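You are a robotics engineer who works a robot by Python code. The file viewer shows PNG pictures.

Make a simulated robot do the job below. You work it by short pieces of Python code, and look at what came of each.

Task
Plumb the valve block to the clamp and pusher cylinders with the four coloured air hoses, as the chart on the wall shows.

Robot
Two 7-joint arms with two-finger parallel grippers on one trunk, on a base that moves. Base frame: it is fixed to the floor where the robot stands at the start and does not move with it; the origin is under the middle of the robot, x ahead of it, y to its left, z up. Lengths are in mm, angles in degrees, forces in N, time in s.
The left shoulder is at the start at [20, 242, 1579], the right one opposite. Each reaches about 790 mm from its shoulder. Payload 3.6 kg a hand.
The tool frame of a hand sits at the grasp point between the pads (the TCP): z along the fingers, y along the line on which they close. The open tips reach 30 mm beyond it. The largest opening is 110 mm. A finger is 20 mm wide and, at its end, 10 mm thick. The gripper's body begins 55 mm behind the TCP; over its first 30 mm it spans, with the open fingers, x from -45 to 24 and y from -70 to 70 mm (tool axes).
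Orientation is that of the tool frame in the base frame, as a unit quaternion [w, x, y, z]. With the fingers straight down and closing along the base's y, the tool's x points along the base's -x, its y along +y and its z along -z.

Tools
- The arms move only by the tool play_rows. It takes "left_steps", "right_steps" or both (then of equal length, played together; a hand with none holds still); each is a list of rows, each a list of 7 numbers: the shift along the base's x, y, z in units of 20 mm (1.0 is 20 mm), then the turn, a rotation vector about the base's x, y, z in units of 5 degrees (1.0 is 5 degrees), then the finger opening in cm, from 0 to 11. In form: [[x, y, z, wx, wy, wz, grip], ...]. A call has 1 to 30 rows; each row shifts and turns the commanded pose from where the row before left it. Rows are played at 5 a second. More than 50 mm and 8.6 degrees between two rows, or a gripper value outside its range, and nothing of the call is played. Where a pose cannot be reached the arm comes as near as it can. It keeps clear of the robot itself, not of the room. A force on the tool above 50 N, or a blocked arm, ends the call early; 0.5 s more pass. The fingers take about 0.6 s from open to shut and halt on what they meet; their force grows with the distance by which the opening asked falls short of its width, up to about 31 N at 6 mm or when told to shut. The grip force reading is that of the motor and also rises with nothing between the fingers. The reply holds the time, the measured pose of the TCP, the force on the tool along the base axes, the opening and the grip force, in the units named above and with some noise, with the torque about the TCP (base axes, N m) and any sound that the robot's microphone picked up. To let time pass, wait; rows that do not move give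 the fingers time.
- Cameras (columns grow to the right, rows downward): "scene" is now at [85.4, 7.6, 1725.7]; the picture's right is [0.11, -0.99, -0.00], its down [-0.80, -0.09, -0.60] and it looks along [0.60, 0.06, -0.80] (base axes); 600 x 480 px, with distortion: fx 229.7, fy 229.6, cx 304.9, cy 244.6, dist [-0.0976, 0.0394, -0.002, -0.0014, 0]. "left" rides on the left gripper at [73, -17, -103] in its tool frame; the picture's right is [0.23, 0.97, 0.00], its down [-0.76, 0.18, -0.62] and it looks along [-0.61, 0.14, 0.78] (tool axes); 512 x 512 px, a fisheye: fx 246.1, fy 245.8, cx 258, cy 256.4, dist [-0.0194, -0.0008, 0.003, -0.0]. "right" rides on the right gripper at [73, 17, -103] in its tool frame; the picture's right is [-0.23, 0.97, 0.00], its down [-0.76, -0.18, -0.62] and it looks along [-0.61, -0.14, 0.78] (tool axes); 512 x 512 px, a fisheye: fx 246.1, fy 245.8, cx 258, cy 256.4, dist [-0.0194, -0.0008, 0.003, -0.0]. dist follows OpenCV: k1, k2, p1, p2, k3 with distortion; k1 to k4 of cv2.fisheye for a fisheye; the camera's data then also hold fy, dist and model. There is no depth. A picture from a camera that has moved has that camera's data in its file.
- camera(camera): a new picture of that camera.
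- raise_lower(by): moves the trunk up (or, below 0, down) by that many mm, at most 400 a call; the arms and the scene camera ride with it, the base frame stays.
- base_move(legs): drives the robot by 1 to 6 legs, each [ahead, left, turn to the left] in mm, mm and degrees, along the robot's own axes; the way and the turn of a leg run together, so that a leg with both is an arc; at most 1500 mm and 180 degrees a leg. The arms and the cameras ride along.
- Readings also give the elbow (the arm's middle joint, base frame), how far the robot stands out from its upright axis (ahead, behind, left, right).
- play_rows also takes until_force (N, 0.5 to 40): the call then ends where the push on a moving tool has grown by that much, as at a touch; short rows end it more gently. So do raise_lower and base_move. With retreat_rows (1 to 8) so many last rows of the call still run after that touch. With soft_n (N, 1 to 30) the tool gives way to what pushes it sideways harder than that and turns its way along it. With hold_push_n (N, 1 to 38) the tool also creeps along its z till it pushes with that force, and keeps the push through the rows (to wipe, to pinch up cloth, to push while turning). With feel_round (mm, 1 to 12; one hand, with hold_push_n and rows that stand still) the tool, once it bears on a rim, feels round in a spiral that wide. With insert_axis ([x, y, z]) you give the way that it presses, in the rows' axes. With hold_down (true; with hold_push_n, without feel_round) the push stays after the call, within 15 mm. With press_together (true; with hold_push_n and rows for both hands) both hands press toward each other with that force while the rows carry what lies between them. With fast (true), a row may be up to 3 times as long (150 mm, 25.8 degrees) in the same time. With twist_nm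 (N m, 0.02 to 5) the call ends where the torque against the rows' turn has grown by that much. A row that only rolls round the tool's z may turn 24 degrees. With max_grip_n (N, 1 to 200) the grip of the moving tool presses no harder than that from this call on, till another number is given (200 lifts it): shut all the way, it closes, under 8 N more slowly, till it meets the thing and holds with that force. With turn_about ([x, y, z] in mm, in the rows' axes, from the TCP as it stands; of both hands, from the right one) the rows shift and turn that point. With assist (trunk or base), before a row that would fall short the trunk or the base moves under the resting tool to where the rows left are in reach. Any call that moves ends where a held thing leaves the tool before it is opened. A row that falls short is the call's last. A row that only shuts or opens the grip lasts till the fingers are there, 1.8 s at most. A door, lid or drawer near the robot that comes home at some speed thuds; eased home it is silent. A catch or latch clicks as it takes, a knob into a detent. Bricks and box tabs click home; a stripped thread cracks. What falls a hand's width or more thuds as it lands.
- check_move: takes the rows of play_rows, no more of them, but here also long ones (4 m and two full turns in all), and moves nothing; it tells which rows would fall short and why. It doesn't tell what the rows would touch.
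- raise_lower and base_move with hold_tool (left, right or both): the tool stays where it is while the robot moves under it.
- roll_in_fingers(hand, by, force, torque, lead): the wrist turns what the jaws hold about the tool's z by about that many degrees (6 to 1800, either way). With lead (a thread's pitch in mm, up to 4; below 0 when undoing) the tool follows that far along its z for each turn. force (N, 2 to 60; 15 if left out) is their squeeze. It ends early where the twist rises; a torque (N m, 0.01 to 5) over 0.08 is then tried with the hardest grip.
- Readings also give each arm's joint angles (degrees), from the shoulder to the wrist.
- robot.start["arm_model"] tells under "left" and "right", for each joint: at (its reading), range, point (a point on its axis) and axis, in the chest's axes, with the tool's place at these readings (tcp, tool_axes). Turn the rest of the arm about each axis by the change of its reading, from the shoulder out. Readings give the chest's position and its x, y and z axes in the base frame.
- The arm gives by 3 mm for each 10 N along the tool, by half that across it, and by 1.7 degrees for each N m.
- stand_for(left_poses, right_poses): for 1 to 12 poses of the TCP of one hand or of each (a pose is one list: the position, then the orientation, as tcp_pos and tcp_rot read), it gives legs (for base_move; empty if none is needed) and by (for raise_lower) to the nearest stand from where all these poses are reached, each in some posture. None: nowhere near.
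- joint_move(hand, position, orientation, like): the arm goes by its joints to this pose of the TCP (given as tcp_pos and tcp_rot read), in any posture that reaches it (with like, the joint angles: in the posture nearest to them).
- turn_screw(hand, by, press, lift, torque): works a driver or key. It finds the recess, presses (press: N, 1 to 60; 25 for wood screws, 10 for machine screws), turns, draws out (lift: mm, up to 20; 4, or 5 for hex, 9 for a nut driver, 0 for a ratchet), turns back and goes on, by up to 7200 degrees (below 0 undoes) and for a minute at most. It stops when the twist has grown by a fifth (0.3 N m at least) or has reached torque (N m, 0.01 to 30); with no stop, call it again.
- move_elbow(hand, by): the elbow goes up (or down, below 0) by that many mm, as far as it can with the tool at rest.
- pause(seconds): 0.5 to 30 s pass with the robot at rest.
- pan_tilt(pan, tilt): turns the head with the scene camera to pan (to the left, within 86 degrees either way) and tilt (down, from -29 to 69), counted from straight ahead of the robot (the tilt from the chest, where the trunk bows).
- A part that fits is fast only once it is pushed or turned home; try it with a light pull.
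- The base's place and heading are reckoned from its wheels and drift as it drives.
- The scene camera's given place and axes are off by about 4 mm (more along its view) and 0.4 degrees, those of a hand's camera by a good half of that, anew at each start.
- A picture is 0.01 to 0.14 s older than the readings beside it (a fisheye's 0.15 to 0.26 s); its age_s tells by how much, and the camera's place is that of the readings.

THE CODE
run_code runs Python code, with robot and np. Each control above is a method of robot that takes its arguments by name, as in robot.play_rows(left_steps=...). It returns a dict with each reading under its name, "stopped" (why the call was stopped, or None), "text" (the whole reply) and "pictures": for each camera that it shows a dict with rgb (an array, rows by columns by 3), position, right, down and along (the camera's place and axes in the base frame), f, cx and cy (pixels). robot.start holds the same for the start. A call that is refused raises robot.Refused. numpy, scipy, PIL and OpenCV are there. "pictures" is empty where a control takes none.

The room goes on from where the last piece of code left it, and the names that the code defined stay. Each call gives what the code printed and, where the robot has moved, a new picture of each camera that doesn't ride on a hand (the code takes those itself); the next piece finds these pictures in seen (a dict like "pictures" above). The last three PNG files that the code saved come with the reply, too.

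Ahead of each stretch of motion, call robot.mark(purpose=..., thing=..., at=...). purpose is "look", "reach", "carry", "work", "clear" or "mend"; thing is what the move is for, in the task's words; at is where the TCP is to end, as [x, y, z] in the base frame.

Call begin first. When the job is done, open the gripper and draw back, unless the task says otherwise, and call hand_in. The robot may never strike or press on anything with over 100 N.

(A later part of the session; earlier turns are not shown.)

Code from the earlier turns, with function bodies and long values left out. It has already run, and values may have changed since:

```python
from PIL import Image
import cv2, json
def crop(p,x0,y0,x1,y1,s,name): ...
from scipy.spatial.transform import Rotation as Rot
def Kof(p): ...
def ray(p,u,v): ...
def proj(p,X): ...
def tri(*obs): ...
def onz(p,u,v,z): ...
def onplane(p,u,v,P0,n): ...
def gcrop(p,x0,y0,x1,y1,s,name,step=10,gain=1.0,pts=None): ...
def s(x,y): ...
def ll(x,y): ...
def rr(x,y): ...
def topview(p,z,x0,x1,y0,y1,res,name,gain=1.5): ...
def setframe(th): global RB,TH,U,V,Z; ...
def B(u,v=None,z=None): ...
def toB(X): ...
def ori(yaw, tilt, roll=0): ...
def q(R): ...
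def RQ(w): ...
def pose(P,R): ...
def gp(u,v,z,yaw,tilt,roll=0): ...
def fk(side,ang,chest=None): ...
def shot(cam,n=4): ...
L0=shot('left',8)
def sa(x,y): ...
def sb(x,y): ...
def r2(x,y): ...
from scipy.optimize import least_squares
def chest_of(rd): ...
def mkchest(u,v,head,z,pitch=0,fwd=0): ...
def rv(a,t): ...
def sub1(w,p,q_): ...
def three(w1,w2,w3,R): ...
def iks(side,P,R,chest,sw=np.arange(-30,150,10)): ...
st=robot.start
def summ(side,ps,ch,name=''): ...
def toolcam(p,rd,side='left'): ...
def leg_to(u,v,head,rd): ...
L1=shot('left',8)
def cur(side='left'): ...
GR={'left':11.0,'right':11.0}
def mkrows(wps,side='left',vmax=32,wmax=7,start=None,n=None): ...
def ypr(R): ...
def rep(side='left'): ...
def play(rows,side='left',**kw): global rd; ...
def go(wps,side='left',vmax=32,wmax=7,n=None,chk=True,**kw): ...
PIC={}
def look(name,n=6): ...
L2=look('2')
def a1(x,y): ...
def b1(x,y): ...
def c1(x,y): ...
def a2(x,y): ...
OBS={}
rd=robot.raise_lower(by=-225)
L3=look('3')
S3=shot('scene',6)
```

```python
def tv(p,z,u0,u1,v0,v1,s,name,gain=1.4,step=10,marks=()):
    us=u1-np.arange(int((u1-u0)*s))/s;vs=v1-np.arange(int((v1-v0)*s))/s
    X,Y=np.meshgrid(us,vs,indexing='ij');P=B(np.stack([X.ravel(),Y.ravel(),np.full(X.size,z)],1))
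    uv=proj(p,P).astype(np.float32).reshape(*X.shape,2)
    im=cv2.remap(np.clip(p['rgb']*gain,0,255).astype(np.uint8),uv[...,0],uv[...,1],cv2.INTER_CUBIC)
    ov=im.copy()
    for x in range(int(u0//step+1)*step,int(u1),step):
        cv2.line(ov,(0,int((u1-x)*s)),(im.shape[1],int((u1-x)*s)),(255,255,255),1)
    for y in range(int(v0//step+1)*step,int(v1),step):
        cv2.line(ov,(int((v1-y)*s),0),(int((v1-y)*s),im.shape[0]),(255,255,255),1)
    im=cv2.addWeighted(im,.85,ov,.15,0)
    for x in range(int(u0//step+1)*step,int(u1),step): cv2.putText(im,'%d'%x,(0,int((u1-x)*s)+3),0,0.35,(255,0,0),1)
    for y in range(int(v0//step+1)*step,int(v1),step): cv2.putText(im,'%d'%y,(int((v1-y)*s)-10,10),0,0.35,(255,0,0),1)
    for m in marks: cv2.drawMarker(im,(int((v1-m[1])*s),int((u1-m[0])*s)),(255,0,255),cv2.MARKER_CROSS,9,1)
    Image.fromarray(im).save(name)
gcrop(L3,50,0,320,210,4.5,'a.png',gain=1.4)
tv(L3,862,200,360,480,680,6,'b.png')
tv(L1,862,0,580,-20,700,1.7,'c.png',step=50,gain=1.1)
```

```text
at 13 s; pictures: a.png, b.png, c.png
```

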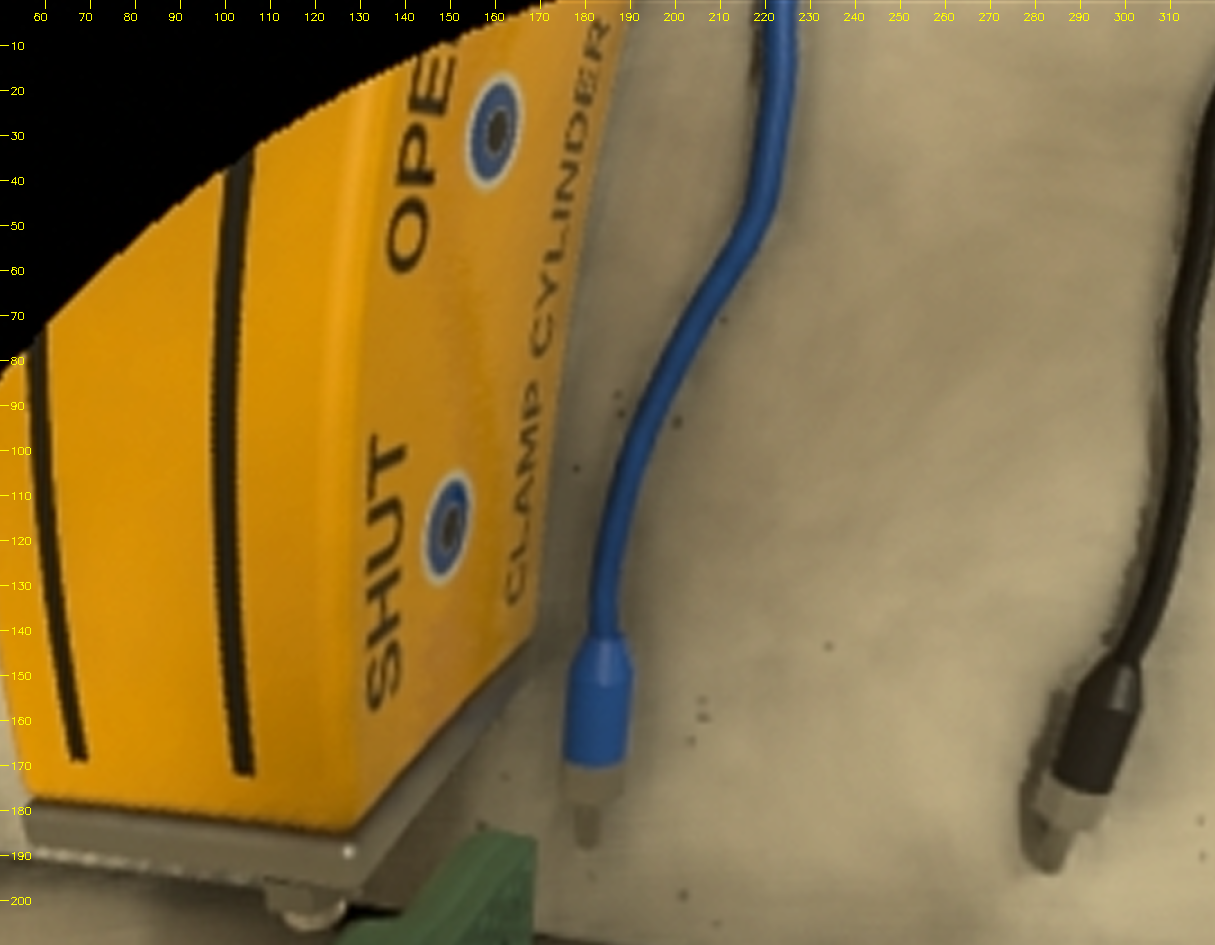

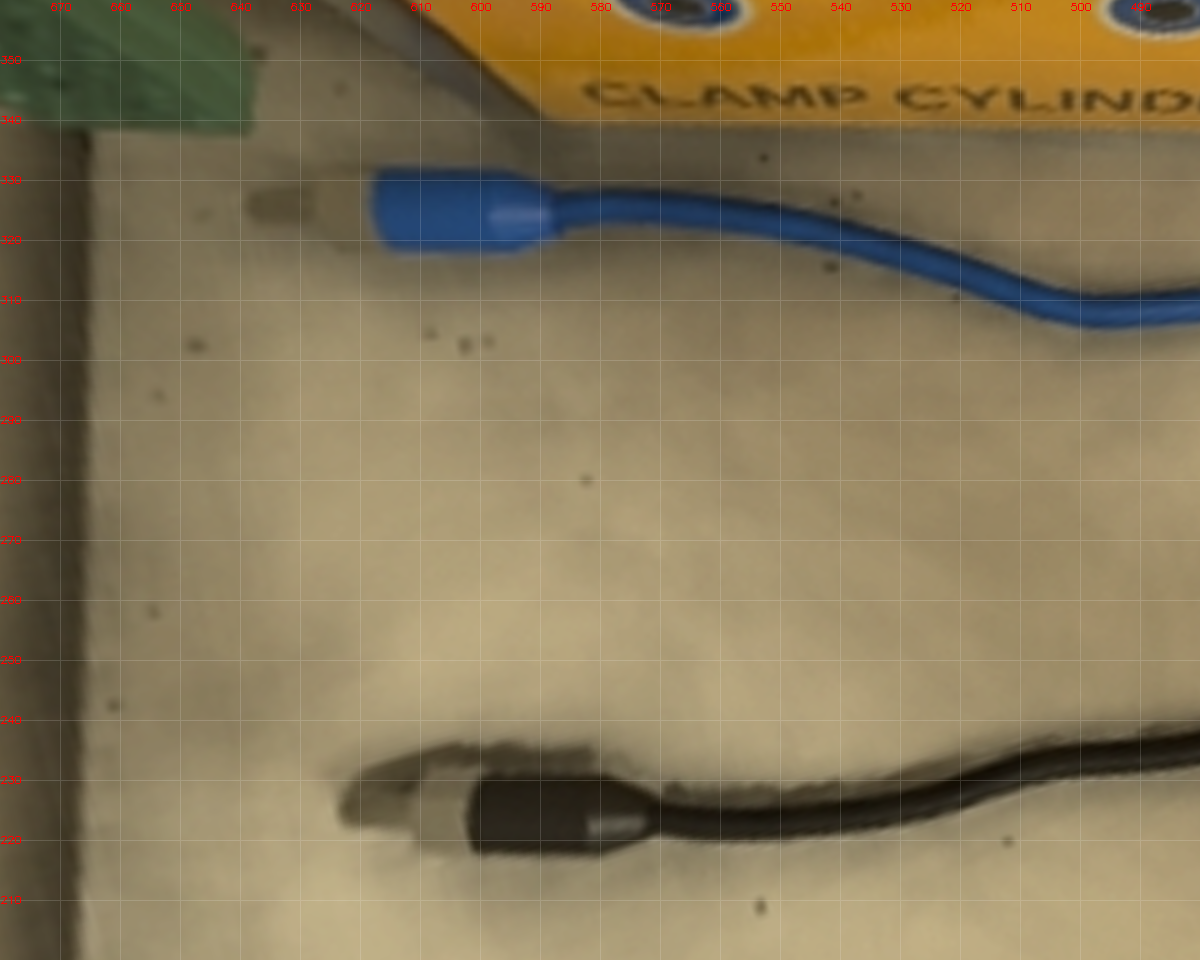

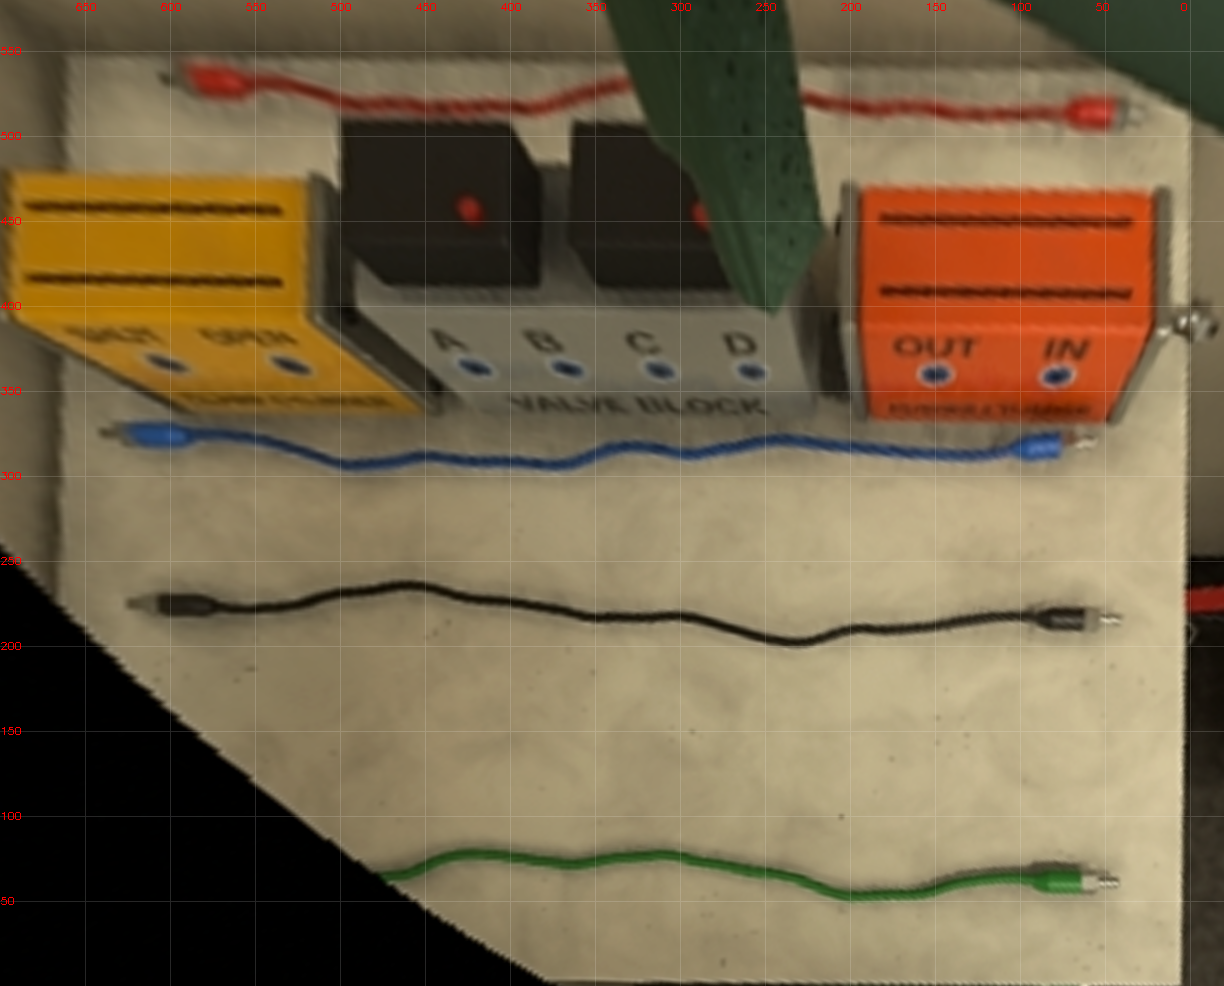

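```python
def a3(x,y): return (L3,50+x/4.5,y/4.5)
for n,a in [('cl_fl',a3(244,775)),('cl_bl',a3(79,760)),('OPEN',a3(494,130)),('SHUT',a3(448,528)),('blueLtip',a3(586,843)),('clampBFL',a3(535,633))]: OBS[n].append(a)
OBS['spot1']=[a3(828,647),a2(806,661)]
OBS['spot2']=[a3(704,714),a2(752,689)]
OBS['FL']=[(L2,818/2.2,398/2.2),(L3,912/2.2,574/2.2)]
for n in OBS:
    X,e=tri(*OBS[n]);print(n,toB(X),e)
TC=toolcam(L3,rd);print(TC['position'])
gcrop(L3,110,170,190,260,10,'a.png',gain=1.6,step=5);gcrop(L3,315,210,395,300,10,'b.png',gain=1.6,step=5)
# body outline on the plane x=24
for a in [(93,260),(68,308),(404,311),(423,353),(70,316),(420,360),(35,390),(439,415),(250,294)]:
    print(a,onplane(TC,*a,[24,0,0],np.array([1.,0,0])),onplane(TC,*a,[0,0,-55],np.array([0.,0,1])))
```

```text
cl_fr [358.7 462.8 939.6] [0.7, 0.7]
cl_fl [359.6 582.3 940.6] [0.5, 0.5, 0.1]
cl_br [392.4 462.  940.4] [0.9, 0.9]
cl_bl [393.4 581.9 940.8] [0.8, 0.6, 0.5]
OPEN [340.3 489.8 904.6] [1.0, 1.0, 0.8]
SHUT [341.1 554.4 904.5] [0.9, 0.8, 0.3]
blueLtip [325.5 637.9 863.3] [1.0, 0.7, 0.9]
blueLfront [322.6 615.  868.6] [1.6, 1.6]
blueLback [325.3 587.6 861.1] [0.4, 0.4]
redLtip [534.7 606.1 860.7] [0.3, 0.3]
redLfront [529.5 582.7 866.1] [0.6, 0.6]
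BL [554.2 667.  857.4] [0.3, 0.3]
clampBFL [340.5 590.3 859.2] [0.5, 0.5, 0.5]
clampBFR [340.  453.8 857.8] [1.4, 1.4]
spot1 [298.8 627.9 750.5] [13.5, 13.5]
spot2 [320.3 637.6 784. ] [5.7, 5.7]
FL [  5.5 671.6 856.5] [2.3, 2.3]
[  72.3  -15.8 -104. ]
(93, 260) [ 24.  -54.3 -57.2] [ 21.7 -56.1 -55. ]
(68, 308) [ 24.  -52.7 -75.5] [-10.9 -79.4 -55. ]
(404, 311) [ 24.   48.7 -57.8] [ 21.   52.7 -55. ]
(423, 353) [ 24.   49.2 -75.8] [-11.8  97.3 -55. ]
(70, 316) [ 24.  -50.9 -77.6] [-17.3 -80.9 -55. ]
(420, 360) [ 24.   46.3 -78.3] [-19.9 102.8 -55. ]
(35, 390) [ 24.  -51.3 -98.5] [-358.  -331.6  -55. ]
(439, 415) [ 24.   46.7 -97.7] [-303.6  470.3  -55. ]
(250, 294) [ 24.   -6.7 -58.6] [ 20.2  -6.  -55. ]
at 13 s; pictures: a.png, b.png
```

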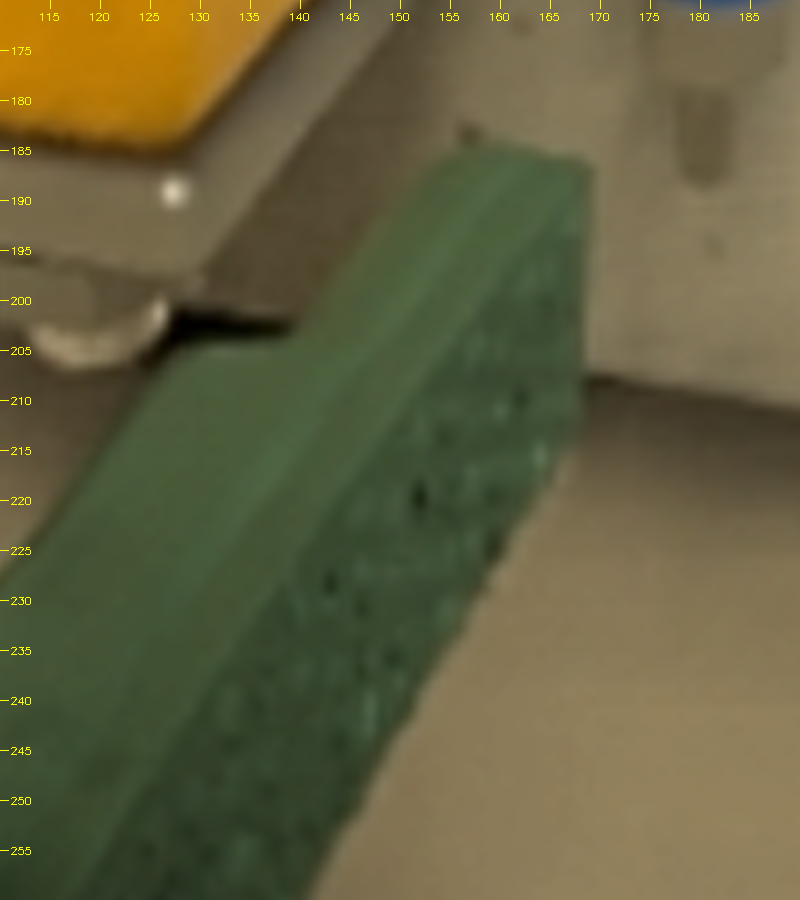

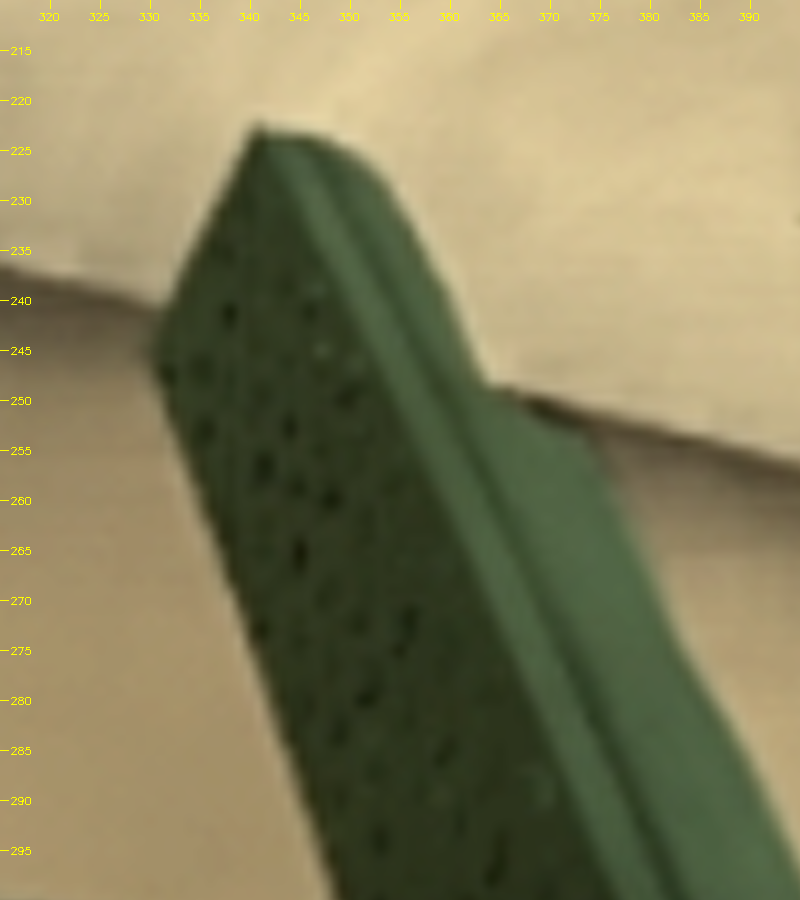

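```python
for k in('spot1','spot2','blueLfront','blueLback','redLfront'): OBS.pop(k,None)
def axes(p): return Rot.from_matrix(np.stack([p['right'],p['down'],p['along']],1))
T0_=toolcam(L0,st);MR=Rot.concatenate([axes(T0_),axes(TC)]).mean();MP=np.array([73.2,-16.7,-102.9])
print(MR.as_matrix().T*1000)
def tcp_of(p):
    p=p.get('raw',p);R=axes(p)*MR.inv();return p['position']-R.apply(MP),R
CAL=np.zeros(6)
def withpose(p,pos,R):
    c=dict(p);c['raw']=p.get('raw',p);M=R.as_matrix();c['position']=pos;c['right'],c['down'],c['along']=M.T;return c
def fix(p,cal=None):
    cal=CAL if cal is None else cal;P,R=tcp_of(p);return withpose(p,P+R.apply(MP+cal[:3]),R*Rot.from_rotvec(cal[3:],degrees=True)*MR)
def tcam(p,cal=None):
    cal=CAL if cal is None else cal;return withpose(p,MP+cal[:3],Rot.from_rotvec(cal[3:],degrees=True)*MR)
PADS=[([10,-55,30],(169.2,186.3)),([-10,-55,30],(168.2,214)),([10,55,30],(340.5,222.2)),([-10,55,30],(330,245))]
def ba():
    names=list(OBS);X0=np.array([tri(*OBS[n])[0] for n in names])
    def f(x):
        cal=x[:6];X=x[6:].reshape(-1,3);r=[cal[:3]/2.5,cal[3:]/0.25];cache={}
        for n,Xi in zip(names,X):
            for p,u,v in OBS[n]:
                if id(p) not in cache: cache[id(p)]=fix(p,cal)
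                r.append((proj(cache[id(p)],Xi)[0]-[u,v])/0.4)
        t=tcam(L3,cal)
        for P,uv in PADS: r.append((proj(t,P)[0]-uv)/0.5)
        return np.concatenate(r)
    o=least_squares(f,np.r_[np.zeros(6),X0.ravel()],loss='soft_l1')
    print('cal',np.round(o.x[:6],2).tolist(),'rms',np.sqrt(np.mean(o.fun**2)),'pads',o.fun[-8:]*.5)
    return o.x[:6],dict(zip(names,o.x[6:].reshape(-1,3)))
CAL,PT=ba()
for n in PT: print(n,toB(PT[n]))
print(toB(tcp_of(L3)[0]),toB(rd['left_tcp_pos']))
```

```text
[[ 226.2  974.1   -2. ]
 [-762.3  175.7 -622.9]
 [-606.4  142.4  782.3]]
cal [-0.31, 1.72, -0.05, 0.16, -0.13, -0.09] rms 0.7690263511908144 pads [ 0.3 -0.3 -0.1  0.2  0.7 -0.7 -0.2  0.6]
cl_fr [359.1 463.6 938.4]
cl_fl [359.9 584.2 938.7]
cl_br [393.  462.8 939.3]
cl_bl [394.2 583.6 939. ]
OPEN [339.8 489.8 903.7]
SHUT [341.4 555.9 901.7]
blueLtip [325.6 640.5 859.7]
redLtip [536.9 608.7 857.5]
BL [557.4 670.6 853.3]
clampBFL [340.8 592.4 855.8]
clampBFR [340.8 454.7 856.1]
FL [  7.7 671.8 858.3]
[253.7 590.9 976. ] [254.6 590.2 974.9]
at 13 s; pictures: none, as the robot has not moved
```

```python
def look(name,n=6):
    PIC[name]=fix(shot('left',n));return PIC[name]
def cur(side='left'):
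    if side=='left': return tcp_of(robot.camera(camera='left')['pictures']['left'])
    return np.array(rd[side+'_tcp_pos'],float),RQ(rd[side+'_tcp_rot'])
robot.mark(purpose='reach',thing='blue hose',at=B(285,505,887).tolist())
go([(B(280,515,930),ori(90,4),6.8),(B(284,505,902),ori(90,3),6.8)],vmax=22)
p=look('4');gcrop(p,0,0,512,400,2.2,'l.png',step=20,gain=1.3)
tv(p,858,200,360,440,660,5,'b.png')
```

```text
t 14.4 stop: None | tcp [284.4 503.6 899.7] ytr [90.4  3.2 -0.1] F [ 0.5 -0.2 -0.5] w 67.9 0.0 el [  81.  287. 1123.] j [  42.   10.   82.   72.   -7. -104.   74.]
    left joints allow a turn about the tool's z of [300.0, -130.0]
at 14 s; pictures: scene, l.png, b.png
```

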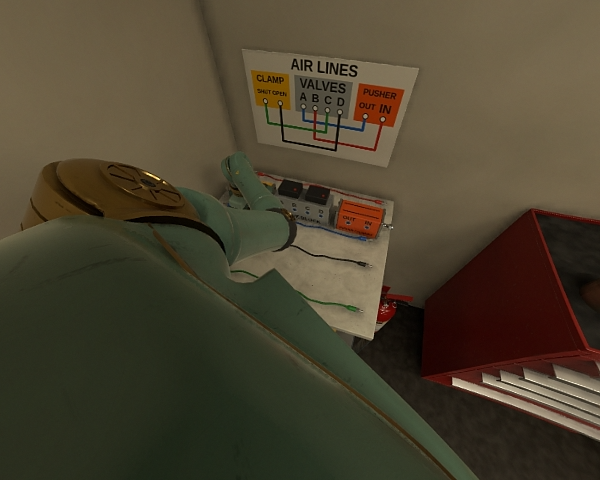

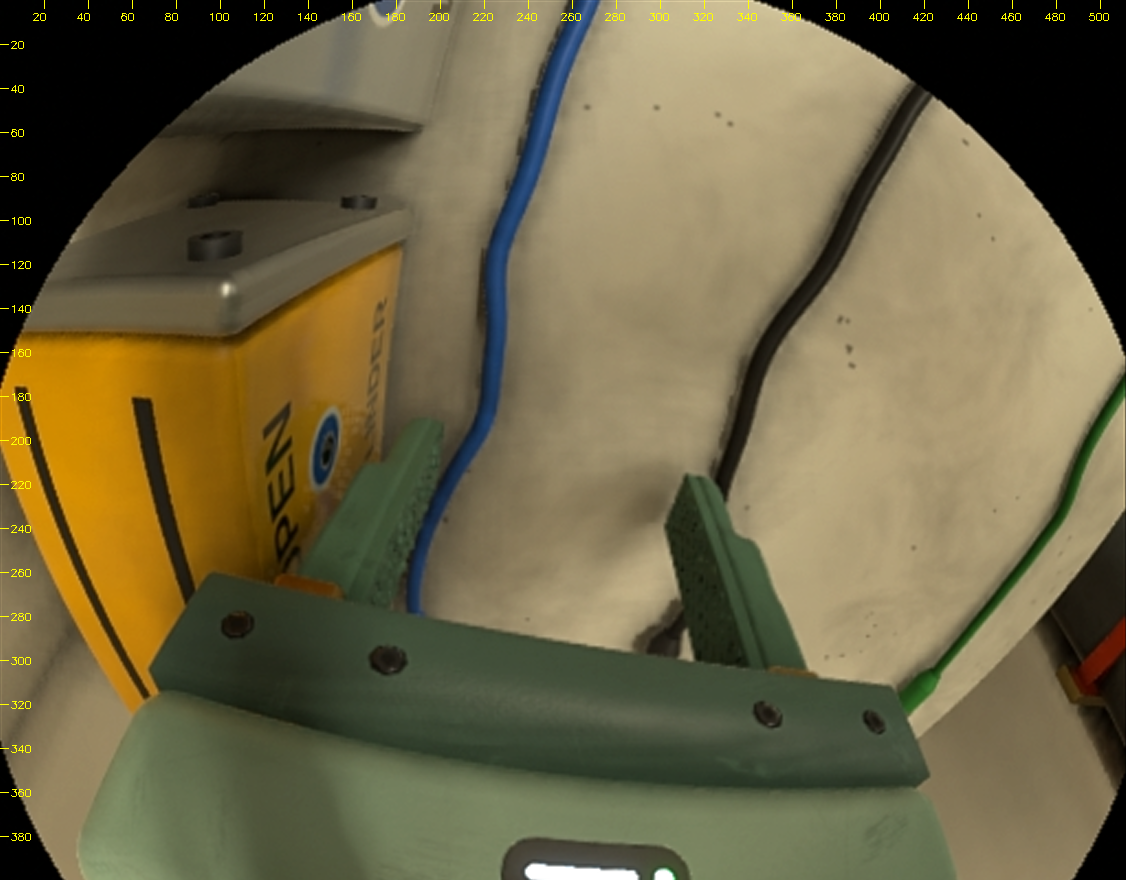

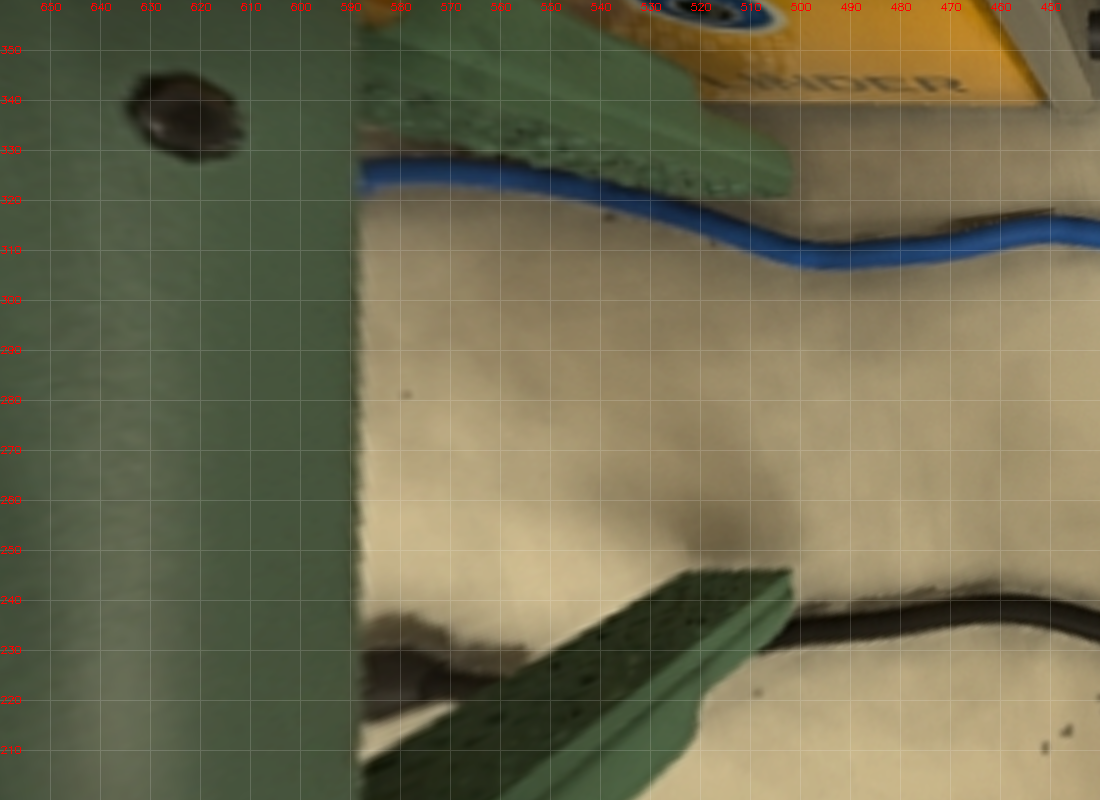

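```python
L4=PIC['4']
def dark(p,u,v,r=2):
    g=p['rgb'].astype(float).mean(2)
    for _ in range(2):
        x,y=int(round(u)),int(round(v));w=g[y-r:y+r+1,x-r:x+r+1];w=np.clip(np.median(g[y-5:y+6,x-5:x+6])-w-3,0,None)
        yy,xx=np.mgrid[-r:r+1,-r:r+1];u=x+(w*xx).sum()/w.sum();v=y+(w*yy).sum()/w.sum()
    return (p,u,v)
for i,(a,b) in enumerate([((785,56),(849,349)),((790,70),(852,365)),((516,316),(527,619)),((890,260),(913,547)),((716,190),(746,508))]):
    OBS['sp%d'%i]=[dark(L3,a[0]/2.2,a[1]/2.2),dark(L4,b[0]/2.2,b[1]/2.2)]
OBS['OPEN'].append((L4,326.5/2.2,449/2.2));OBS['cl_fr'].append((L4,142/2.2,398/2.2));OBS['cl_br'].append((L4,21/2.2,387/2.2))
CAL,PT=ba()
for n in PT: print(n,toB(PT[n]))
print(toB(cur()[0]),ypr(cur()[1]))
```

```text
cal [-0.3, 1.99, 0.35, 0.27, -0.23, -0.12] rms 0.9476343702695612 pads [ 0.1 -0.5 -0.3  0.   0.9 -0.6 -0.   0.7]
cl_fr [360.8 462.9 934.8]
cl_fl [360.7 585.3 937.4]
cl_br [394.7 461.7 936.4]
cl_bl [395.2 584.5 937.9]
OPEN [340.5 490.1 901.2]
SHUT [342.4 557.  899.1]
blueLtip [326.5 642.5 856.8]
redLtip [539.6 610.5 854.1]
BL [560.6 673.2 849.3]
clampBFL [341.9 594.  852.6]
clampBFR [341.8 455.2 853.5]
FL [  7.4 672.4 857.4]
sp0 [208.2 447.9 848.8]
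sp1 [204.5 452.7 848.7]
sp2 [279.8 588.5 849.3]
sp3 [132.8 511.1 847.7]
sp4 [216.3 514.  848.8]
[284.4 503.6 899.7] [90.4  3.2 -0.1]
at 14 s; pictures: none, as the robot has not moved
```

```python
def lin(d,n,g=None,side='left'):
    d=np.array(d,float)@RB.T/20/n;return [[*map(float,d),0,0,0,GR[side] if g is None else g] for _ in range(n)]
play(lin([0,0,-10],2)+lin([0,0,-16],8),until_force=3)
print(toB(cur()[0]),rd['left_ft_torque'])
p=look('5');gcrop(p,60,80,420,340,3,'l.png',step=20,gain=1.3)
```

```text
t 15.8 stop: stopped in row 5 (left hand): the force on the tool changed by as much as was asked; the commanded pose now lies on the row's line, as far along as the tool got | tcp [285.4 504.3 890.3] ytr [90.3  3.1 -0.2] F [0.  0.  1.9] w 67.9 0.1 el [  77.  295. 1122.] j [  41.   11.   82.   69.   -7. -102.   74.]
    left joints allow a turn about the tool's z of [300.0, -130.0]
    stopped in row 5 (left hand) the force on the tool changed by as much as was asked; the commanded pose now lies on the row's line, as far along as the tool got
[285.4 504.3 890.3] [-0.08, -0.04, 0.06]
at 16 s; pictures: scene, l.png
```

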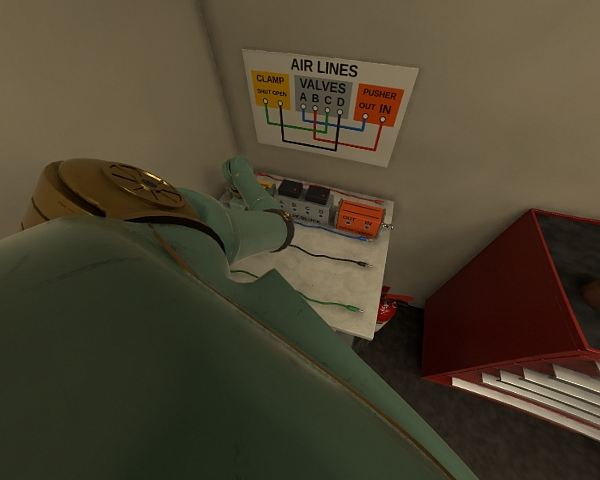

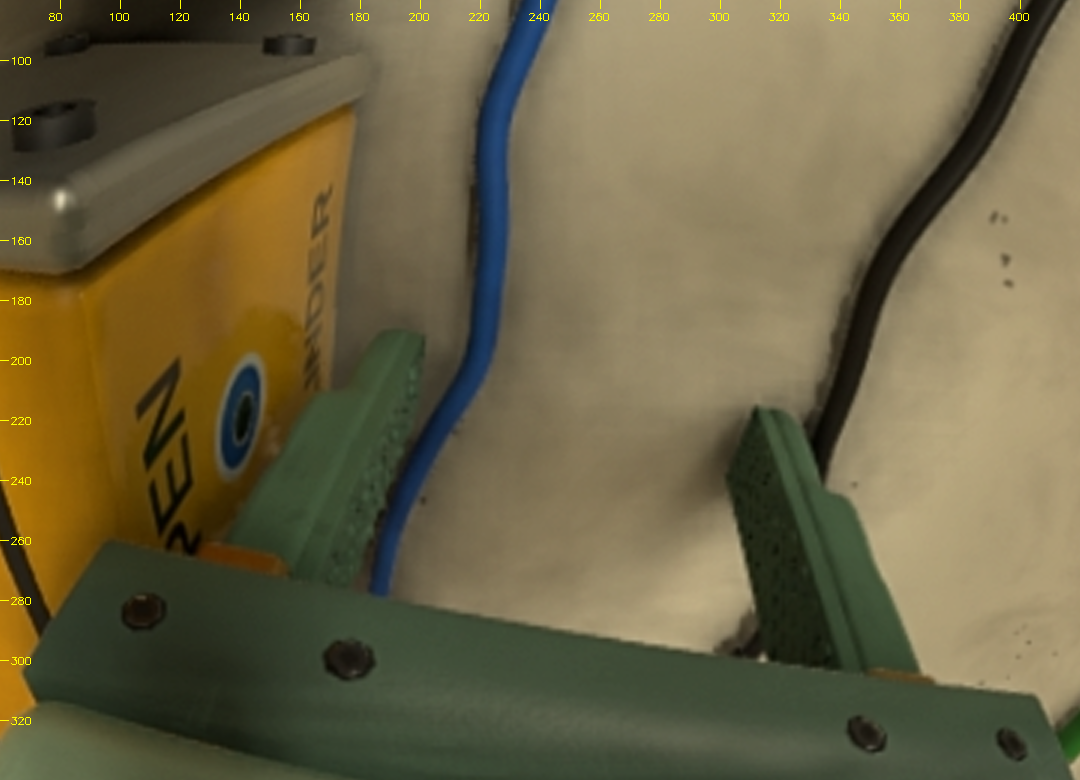

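```python
for i in range(2):
    rd=robot.pause(seconds=0.5);print(np.array(rd['left_force'])@RB,np.array(rd['left_ft_torque'])@RB*1000,toB(rd['left_tcp_pos']),toB(cur()[0]),ypr(cur()[1]))
print(rd['text'])
S=shot('scene',6);gcrop(S,200,130,300,230,8,'a.png',gain=2)
```

```text
[ 0.  -0.1  0.7] [-61.7 -78.7  40. ] [285.  503.7 890.3] [285.4 504.3 890.3] [90.3  3.1 -0.2]
[0.9 0.1 0.5] [-45.  -63.8 -10. ] [285.1 503.8 890.3] [285.5 504.3 890.3] [90.3  3.1 -0.2]
time: 16.8
left_tcp_pos: [863.8, 255.8, 890.3]
left_tcp_rot: [0.023, -0.611, 0.791, 0.017]
left_force: [0.9, -0.1, 0.5]
left_mean force: [-0.58, 0.08, 0.72]
left_ft_torque: [-0.06, -0.05, -0.01]
left_grip_width: 67.9
left_grip_force: 0.0
left_joint angles: [40.9, 10.9, 82.3, 69.3, -7.2, -101.8, 74.2]
left_elbow: [608.9, 107.7, 1122.1]
right_tcp_pos: [130.1, -604.4, 974.6]
right_tcp_rot: [0.0, 0.385, 0.923, 0.0]
right_force: [0.4, -0.4, 0.7]
right_mean force: [-0.27, -0.31, 0.08]
right_ft_torque: [0.0, 0.0, -0.02]
right_grip_width: 110.0
right_grip_force: 0.0
right_joint angles: [30.6, 69.3, -44.0, 84.0, 99.0, -89.1, 35.0]
right_elbow: [-73.5, -418.2, 1250.9]
trunk travel left (down, up): [-467.0, 296.0]
robot x, y, heading: [218.9, 39.2, -45.2]
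stands out: [449.0, 303.0, 664.0, 594.0]
chest position: [229.8, 23.6, 1353.2]
chest axes: [[0.7026, -0.7105, -0.0397], [0.7111, 0.7031, 0.0001], [0.0279, -0.0283, 0.9992]]
head pan, tilt: [48.1, 55.0]
at 17 s; pictures: scene, a.png
```

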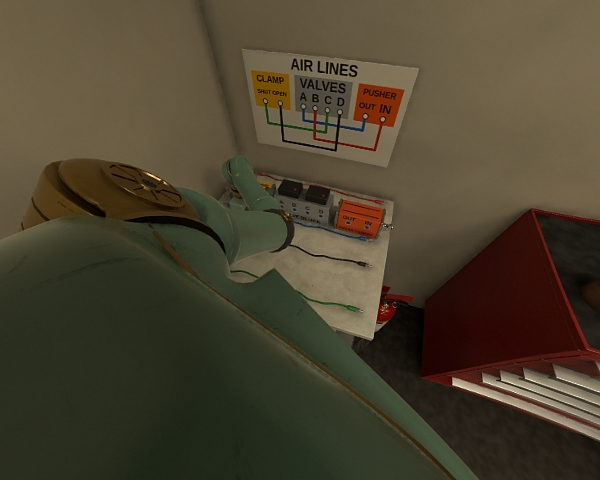

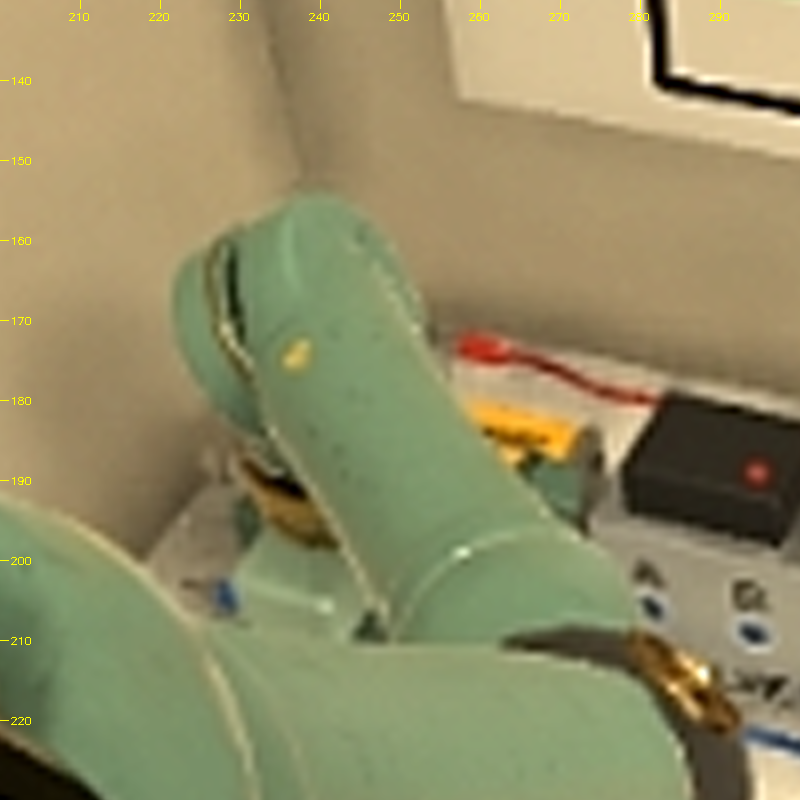

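```python
go([(B(281,494,890),ori(90,3,-1.5),6.4)],n=2)
play(lin([0,0,-13.5],9),until_force=3)
print(np.array(rd['left_ft_torque'])@RB*1000)
p=look('6');gcrop(p,60,80,420,340,3,'l.png',step=20,gain=1.3)
```

```text
t 17.7 stop: None | tcp [279.5 495.2 890.9] ytr [89.9  3.  -1. ] F [-0.4  1.1  1.2] w 63.7 0.1 el [  75.  279. 1115.] j [  41.    8.   82.   73.   -7. -102.   73.]
    left joints allow a turn about the tool's z of [300.0, -130.0]
t 18.7 stop: stopped in row 3 (left hand): the force on the tool changed by as much as was asked; the commanded pose now lies on the row's line, as far along as the tool got | tcp [280.5 494.5 890.9] ytr [89.9  3.  -1. ] F [-0.6 -0.4  1.6] w 63.9 0.1 el [  75.  279. 1115.] j [  41.    8.   82.   73.   -7. -102.   73.]
    left joints allow a turn about the tool's z of [300.0, -130.0]
    stopped in row 3 (left hand) the force on the tool changed by as much as was asked; the commanded pose now lies on the row's line, as far along as the tool got
[-18.1  67.6 -10. ]
at 19 s; pictures: scene, l.png
```

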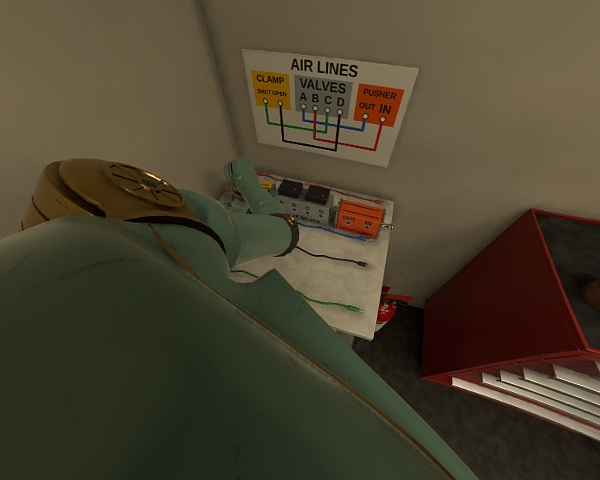

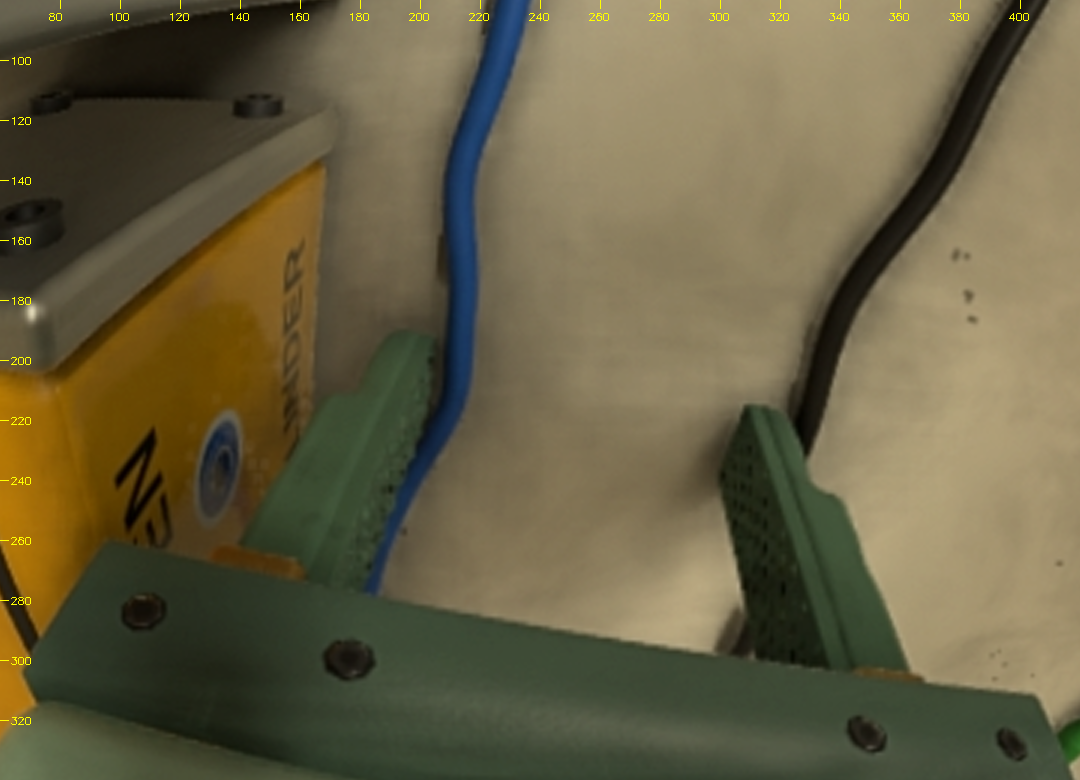

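```python
robot.mark(purpose='work',thing='blue hose, drawn off the clamp face',at=B(276,560,891.5).tolist())
go([(B(278,505,891.6),ori(90,3,0),2.4),(B(276,550,891.8),ori(90,4,0),2.4)],vmax=8)
p=look('7');gcrop(p,0,0,512,400,2.2,'l.png',step=20,gain=1.3)
tv(p,865,200,360,460,680,5,'b.png')
```

```text
t 20.5 stop: None | tcp [276.3 550.3 891.2] ytr [90.   3.7 -0.2] F [0.8 0.6 0.3] w 23.8 0.0 el [  79.  324. 1121.] j [  39.   16.   84.   66.   -6. -101.   71.]
    left joints allow a turn about the tool's z of [290.0, -130.0]
at 21 s; pictures: scene, l.png, b.png
```

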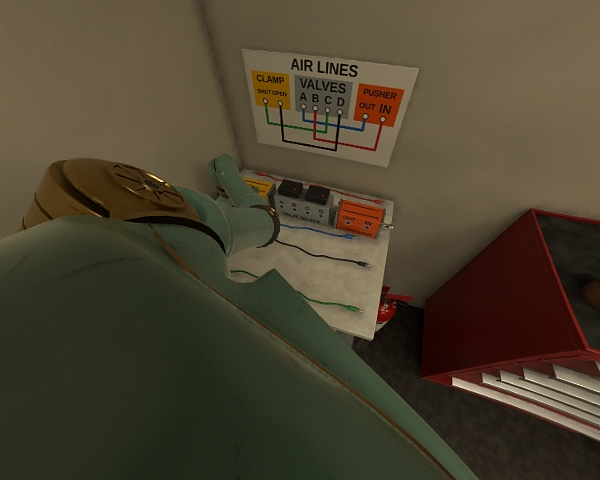

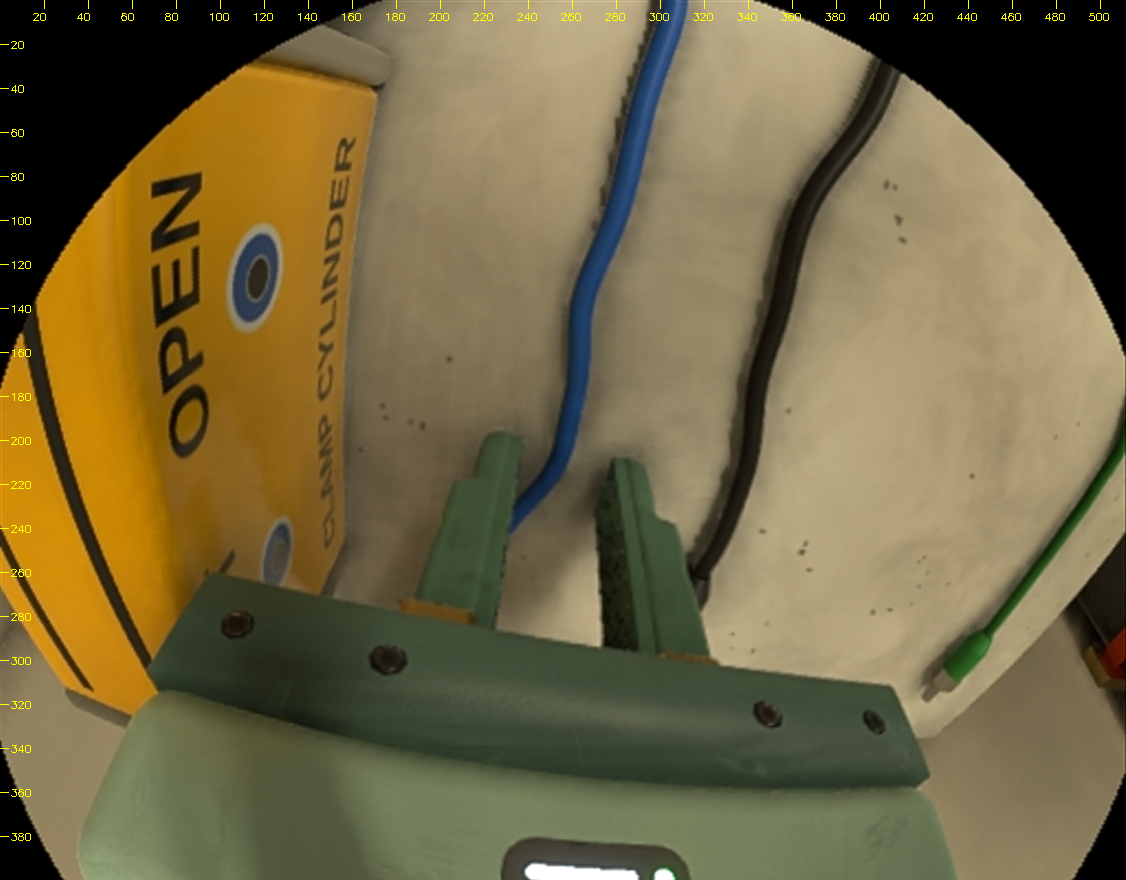

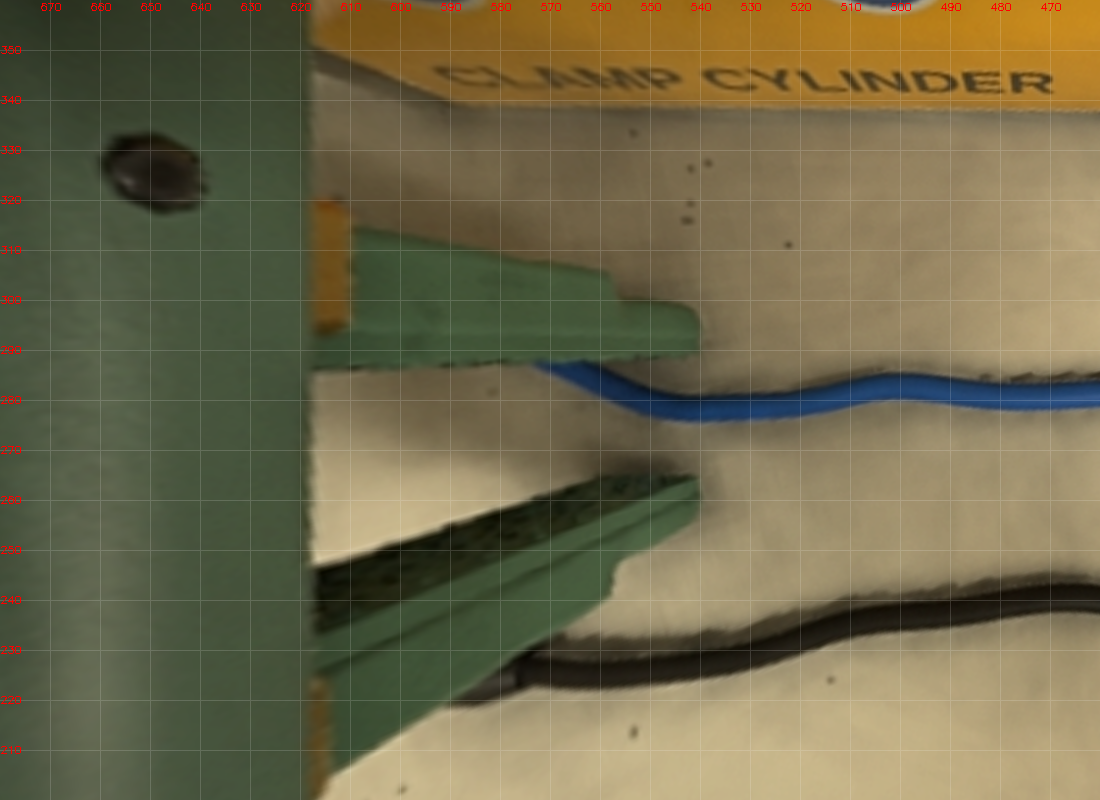

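```python
S=shot('scene',8);gcrop(S,200,150,410,340,5.5,'a.png',gain=1.6)
tv(S,866,0,580,-20,700,1.7,'b.png',step=50,gain=1.5)
tv(S3,866,0,580,-20,700,1.7,'c.png',step=50,gain=1.5)
L6=PIC['6'];L7=PIC['7']
for a,b in [((968,296),(898,220)),((972,319),(903,240)),((1059,563),(972,476)),((404,531),(422,426))]:
    X,e=tri(dark(L6,60+a[0]/3,80+a[1]/3),dark(L7,b[0]/2.2,b[1]/2.2));print(toB(X),e)
```

```text
[206.2 451.8 847.8] [0.3, 0.3]
[202.7 456.7 848. ] [0.3, 0.3]
[128.6 517.  846.8] [0.2, 0.2]
[319.6 553.1 847. ] [0.1, 0.1]
at 21 s; pictures: a.png, b.png, c.png
```

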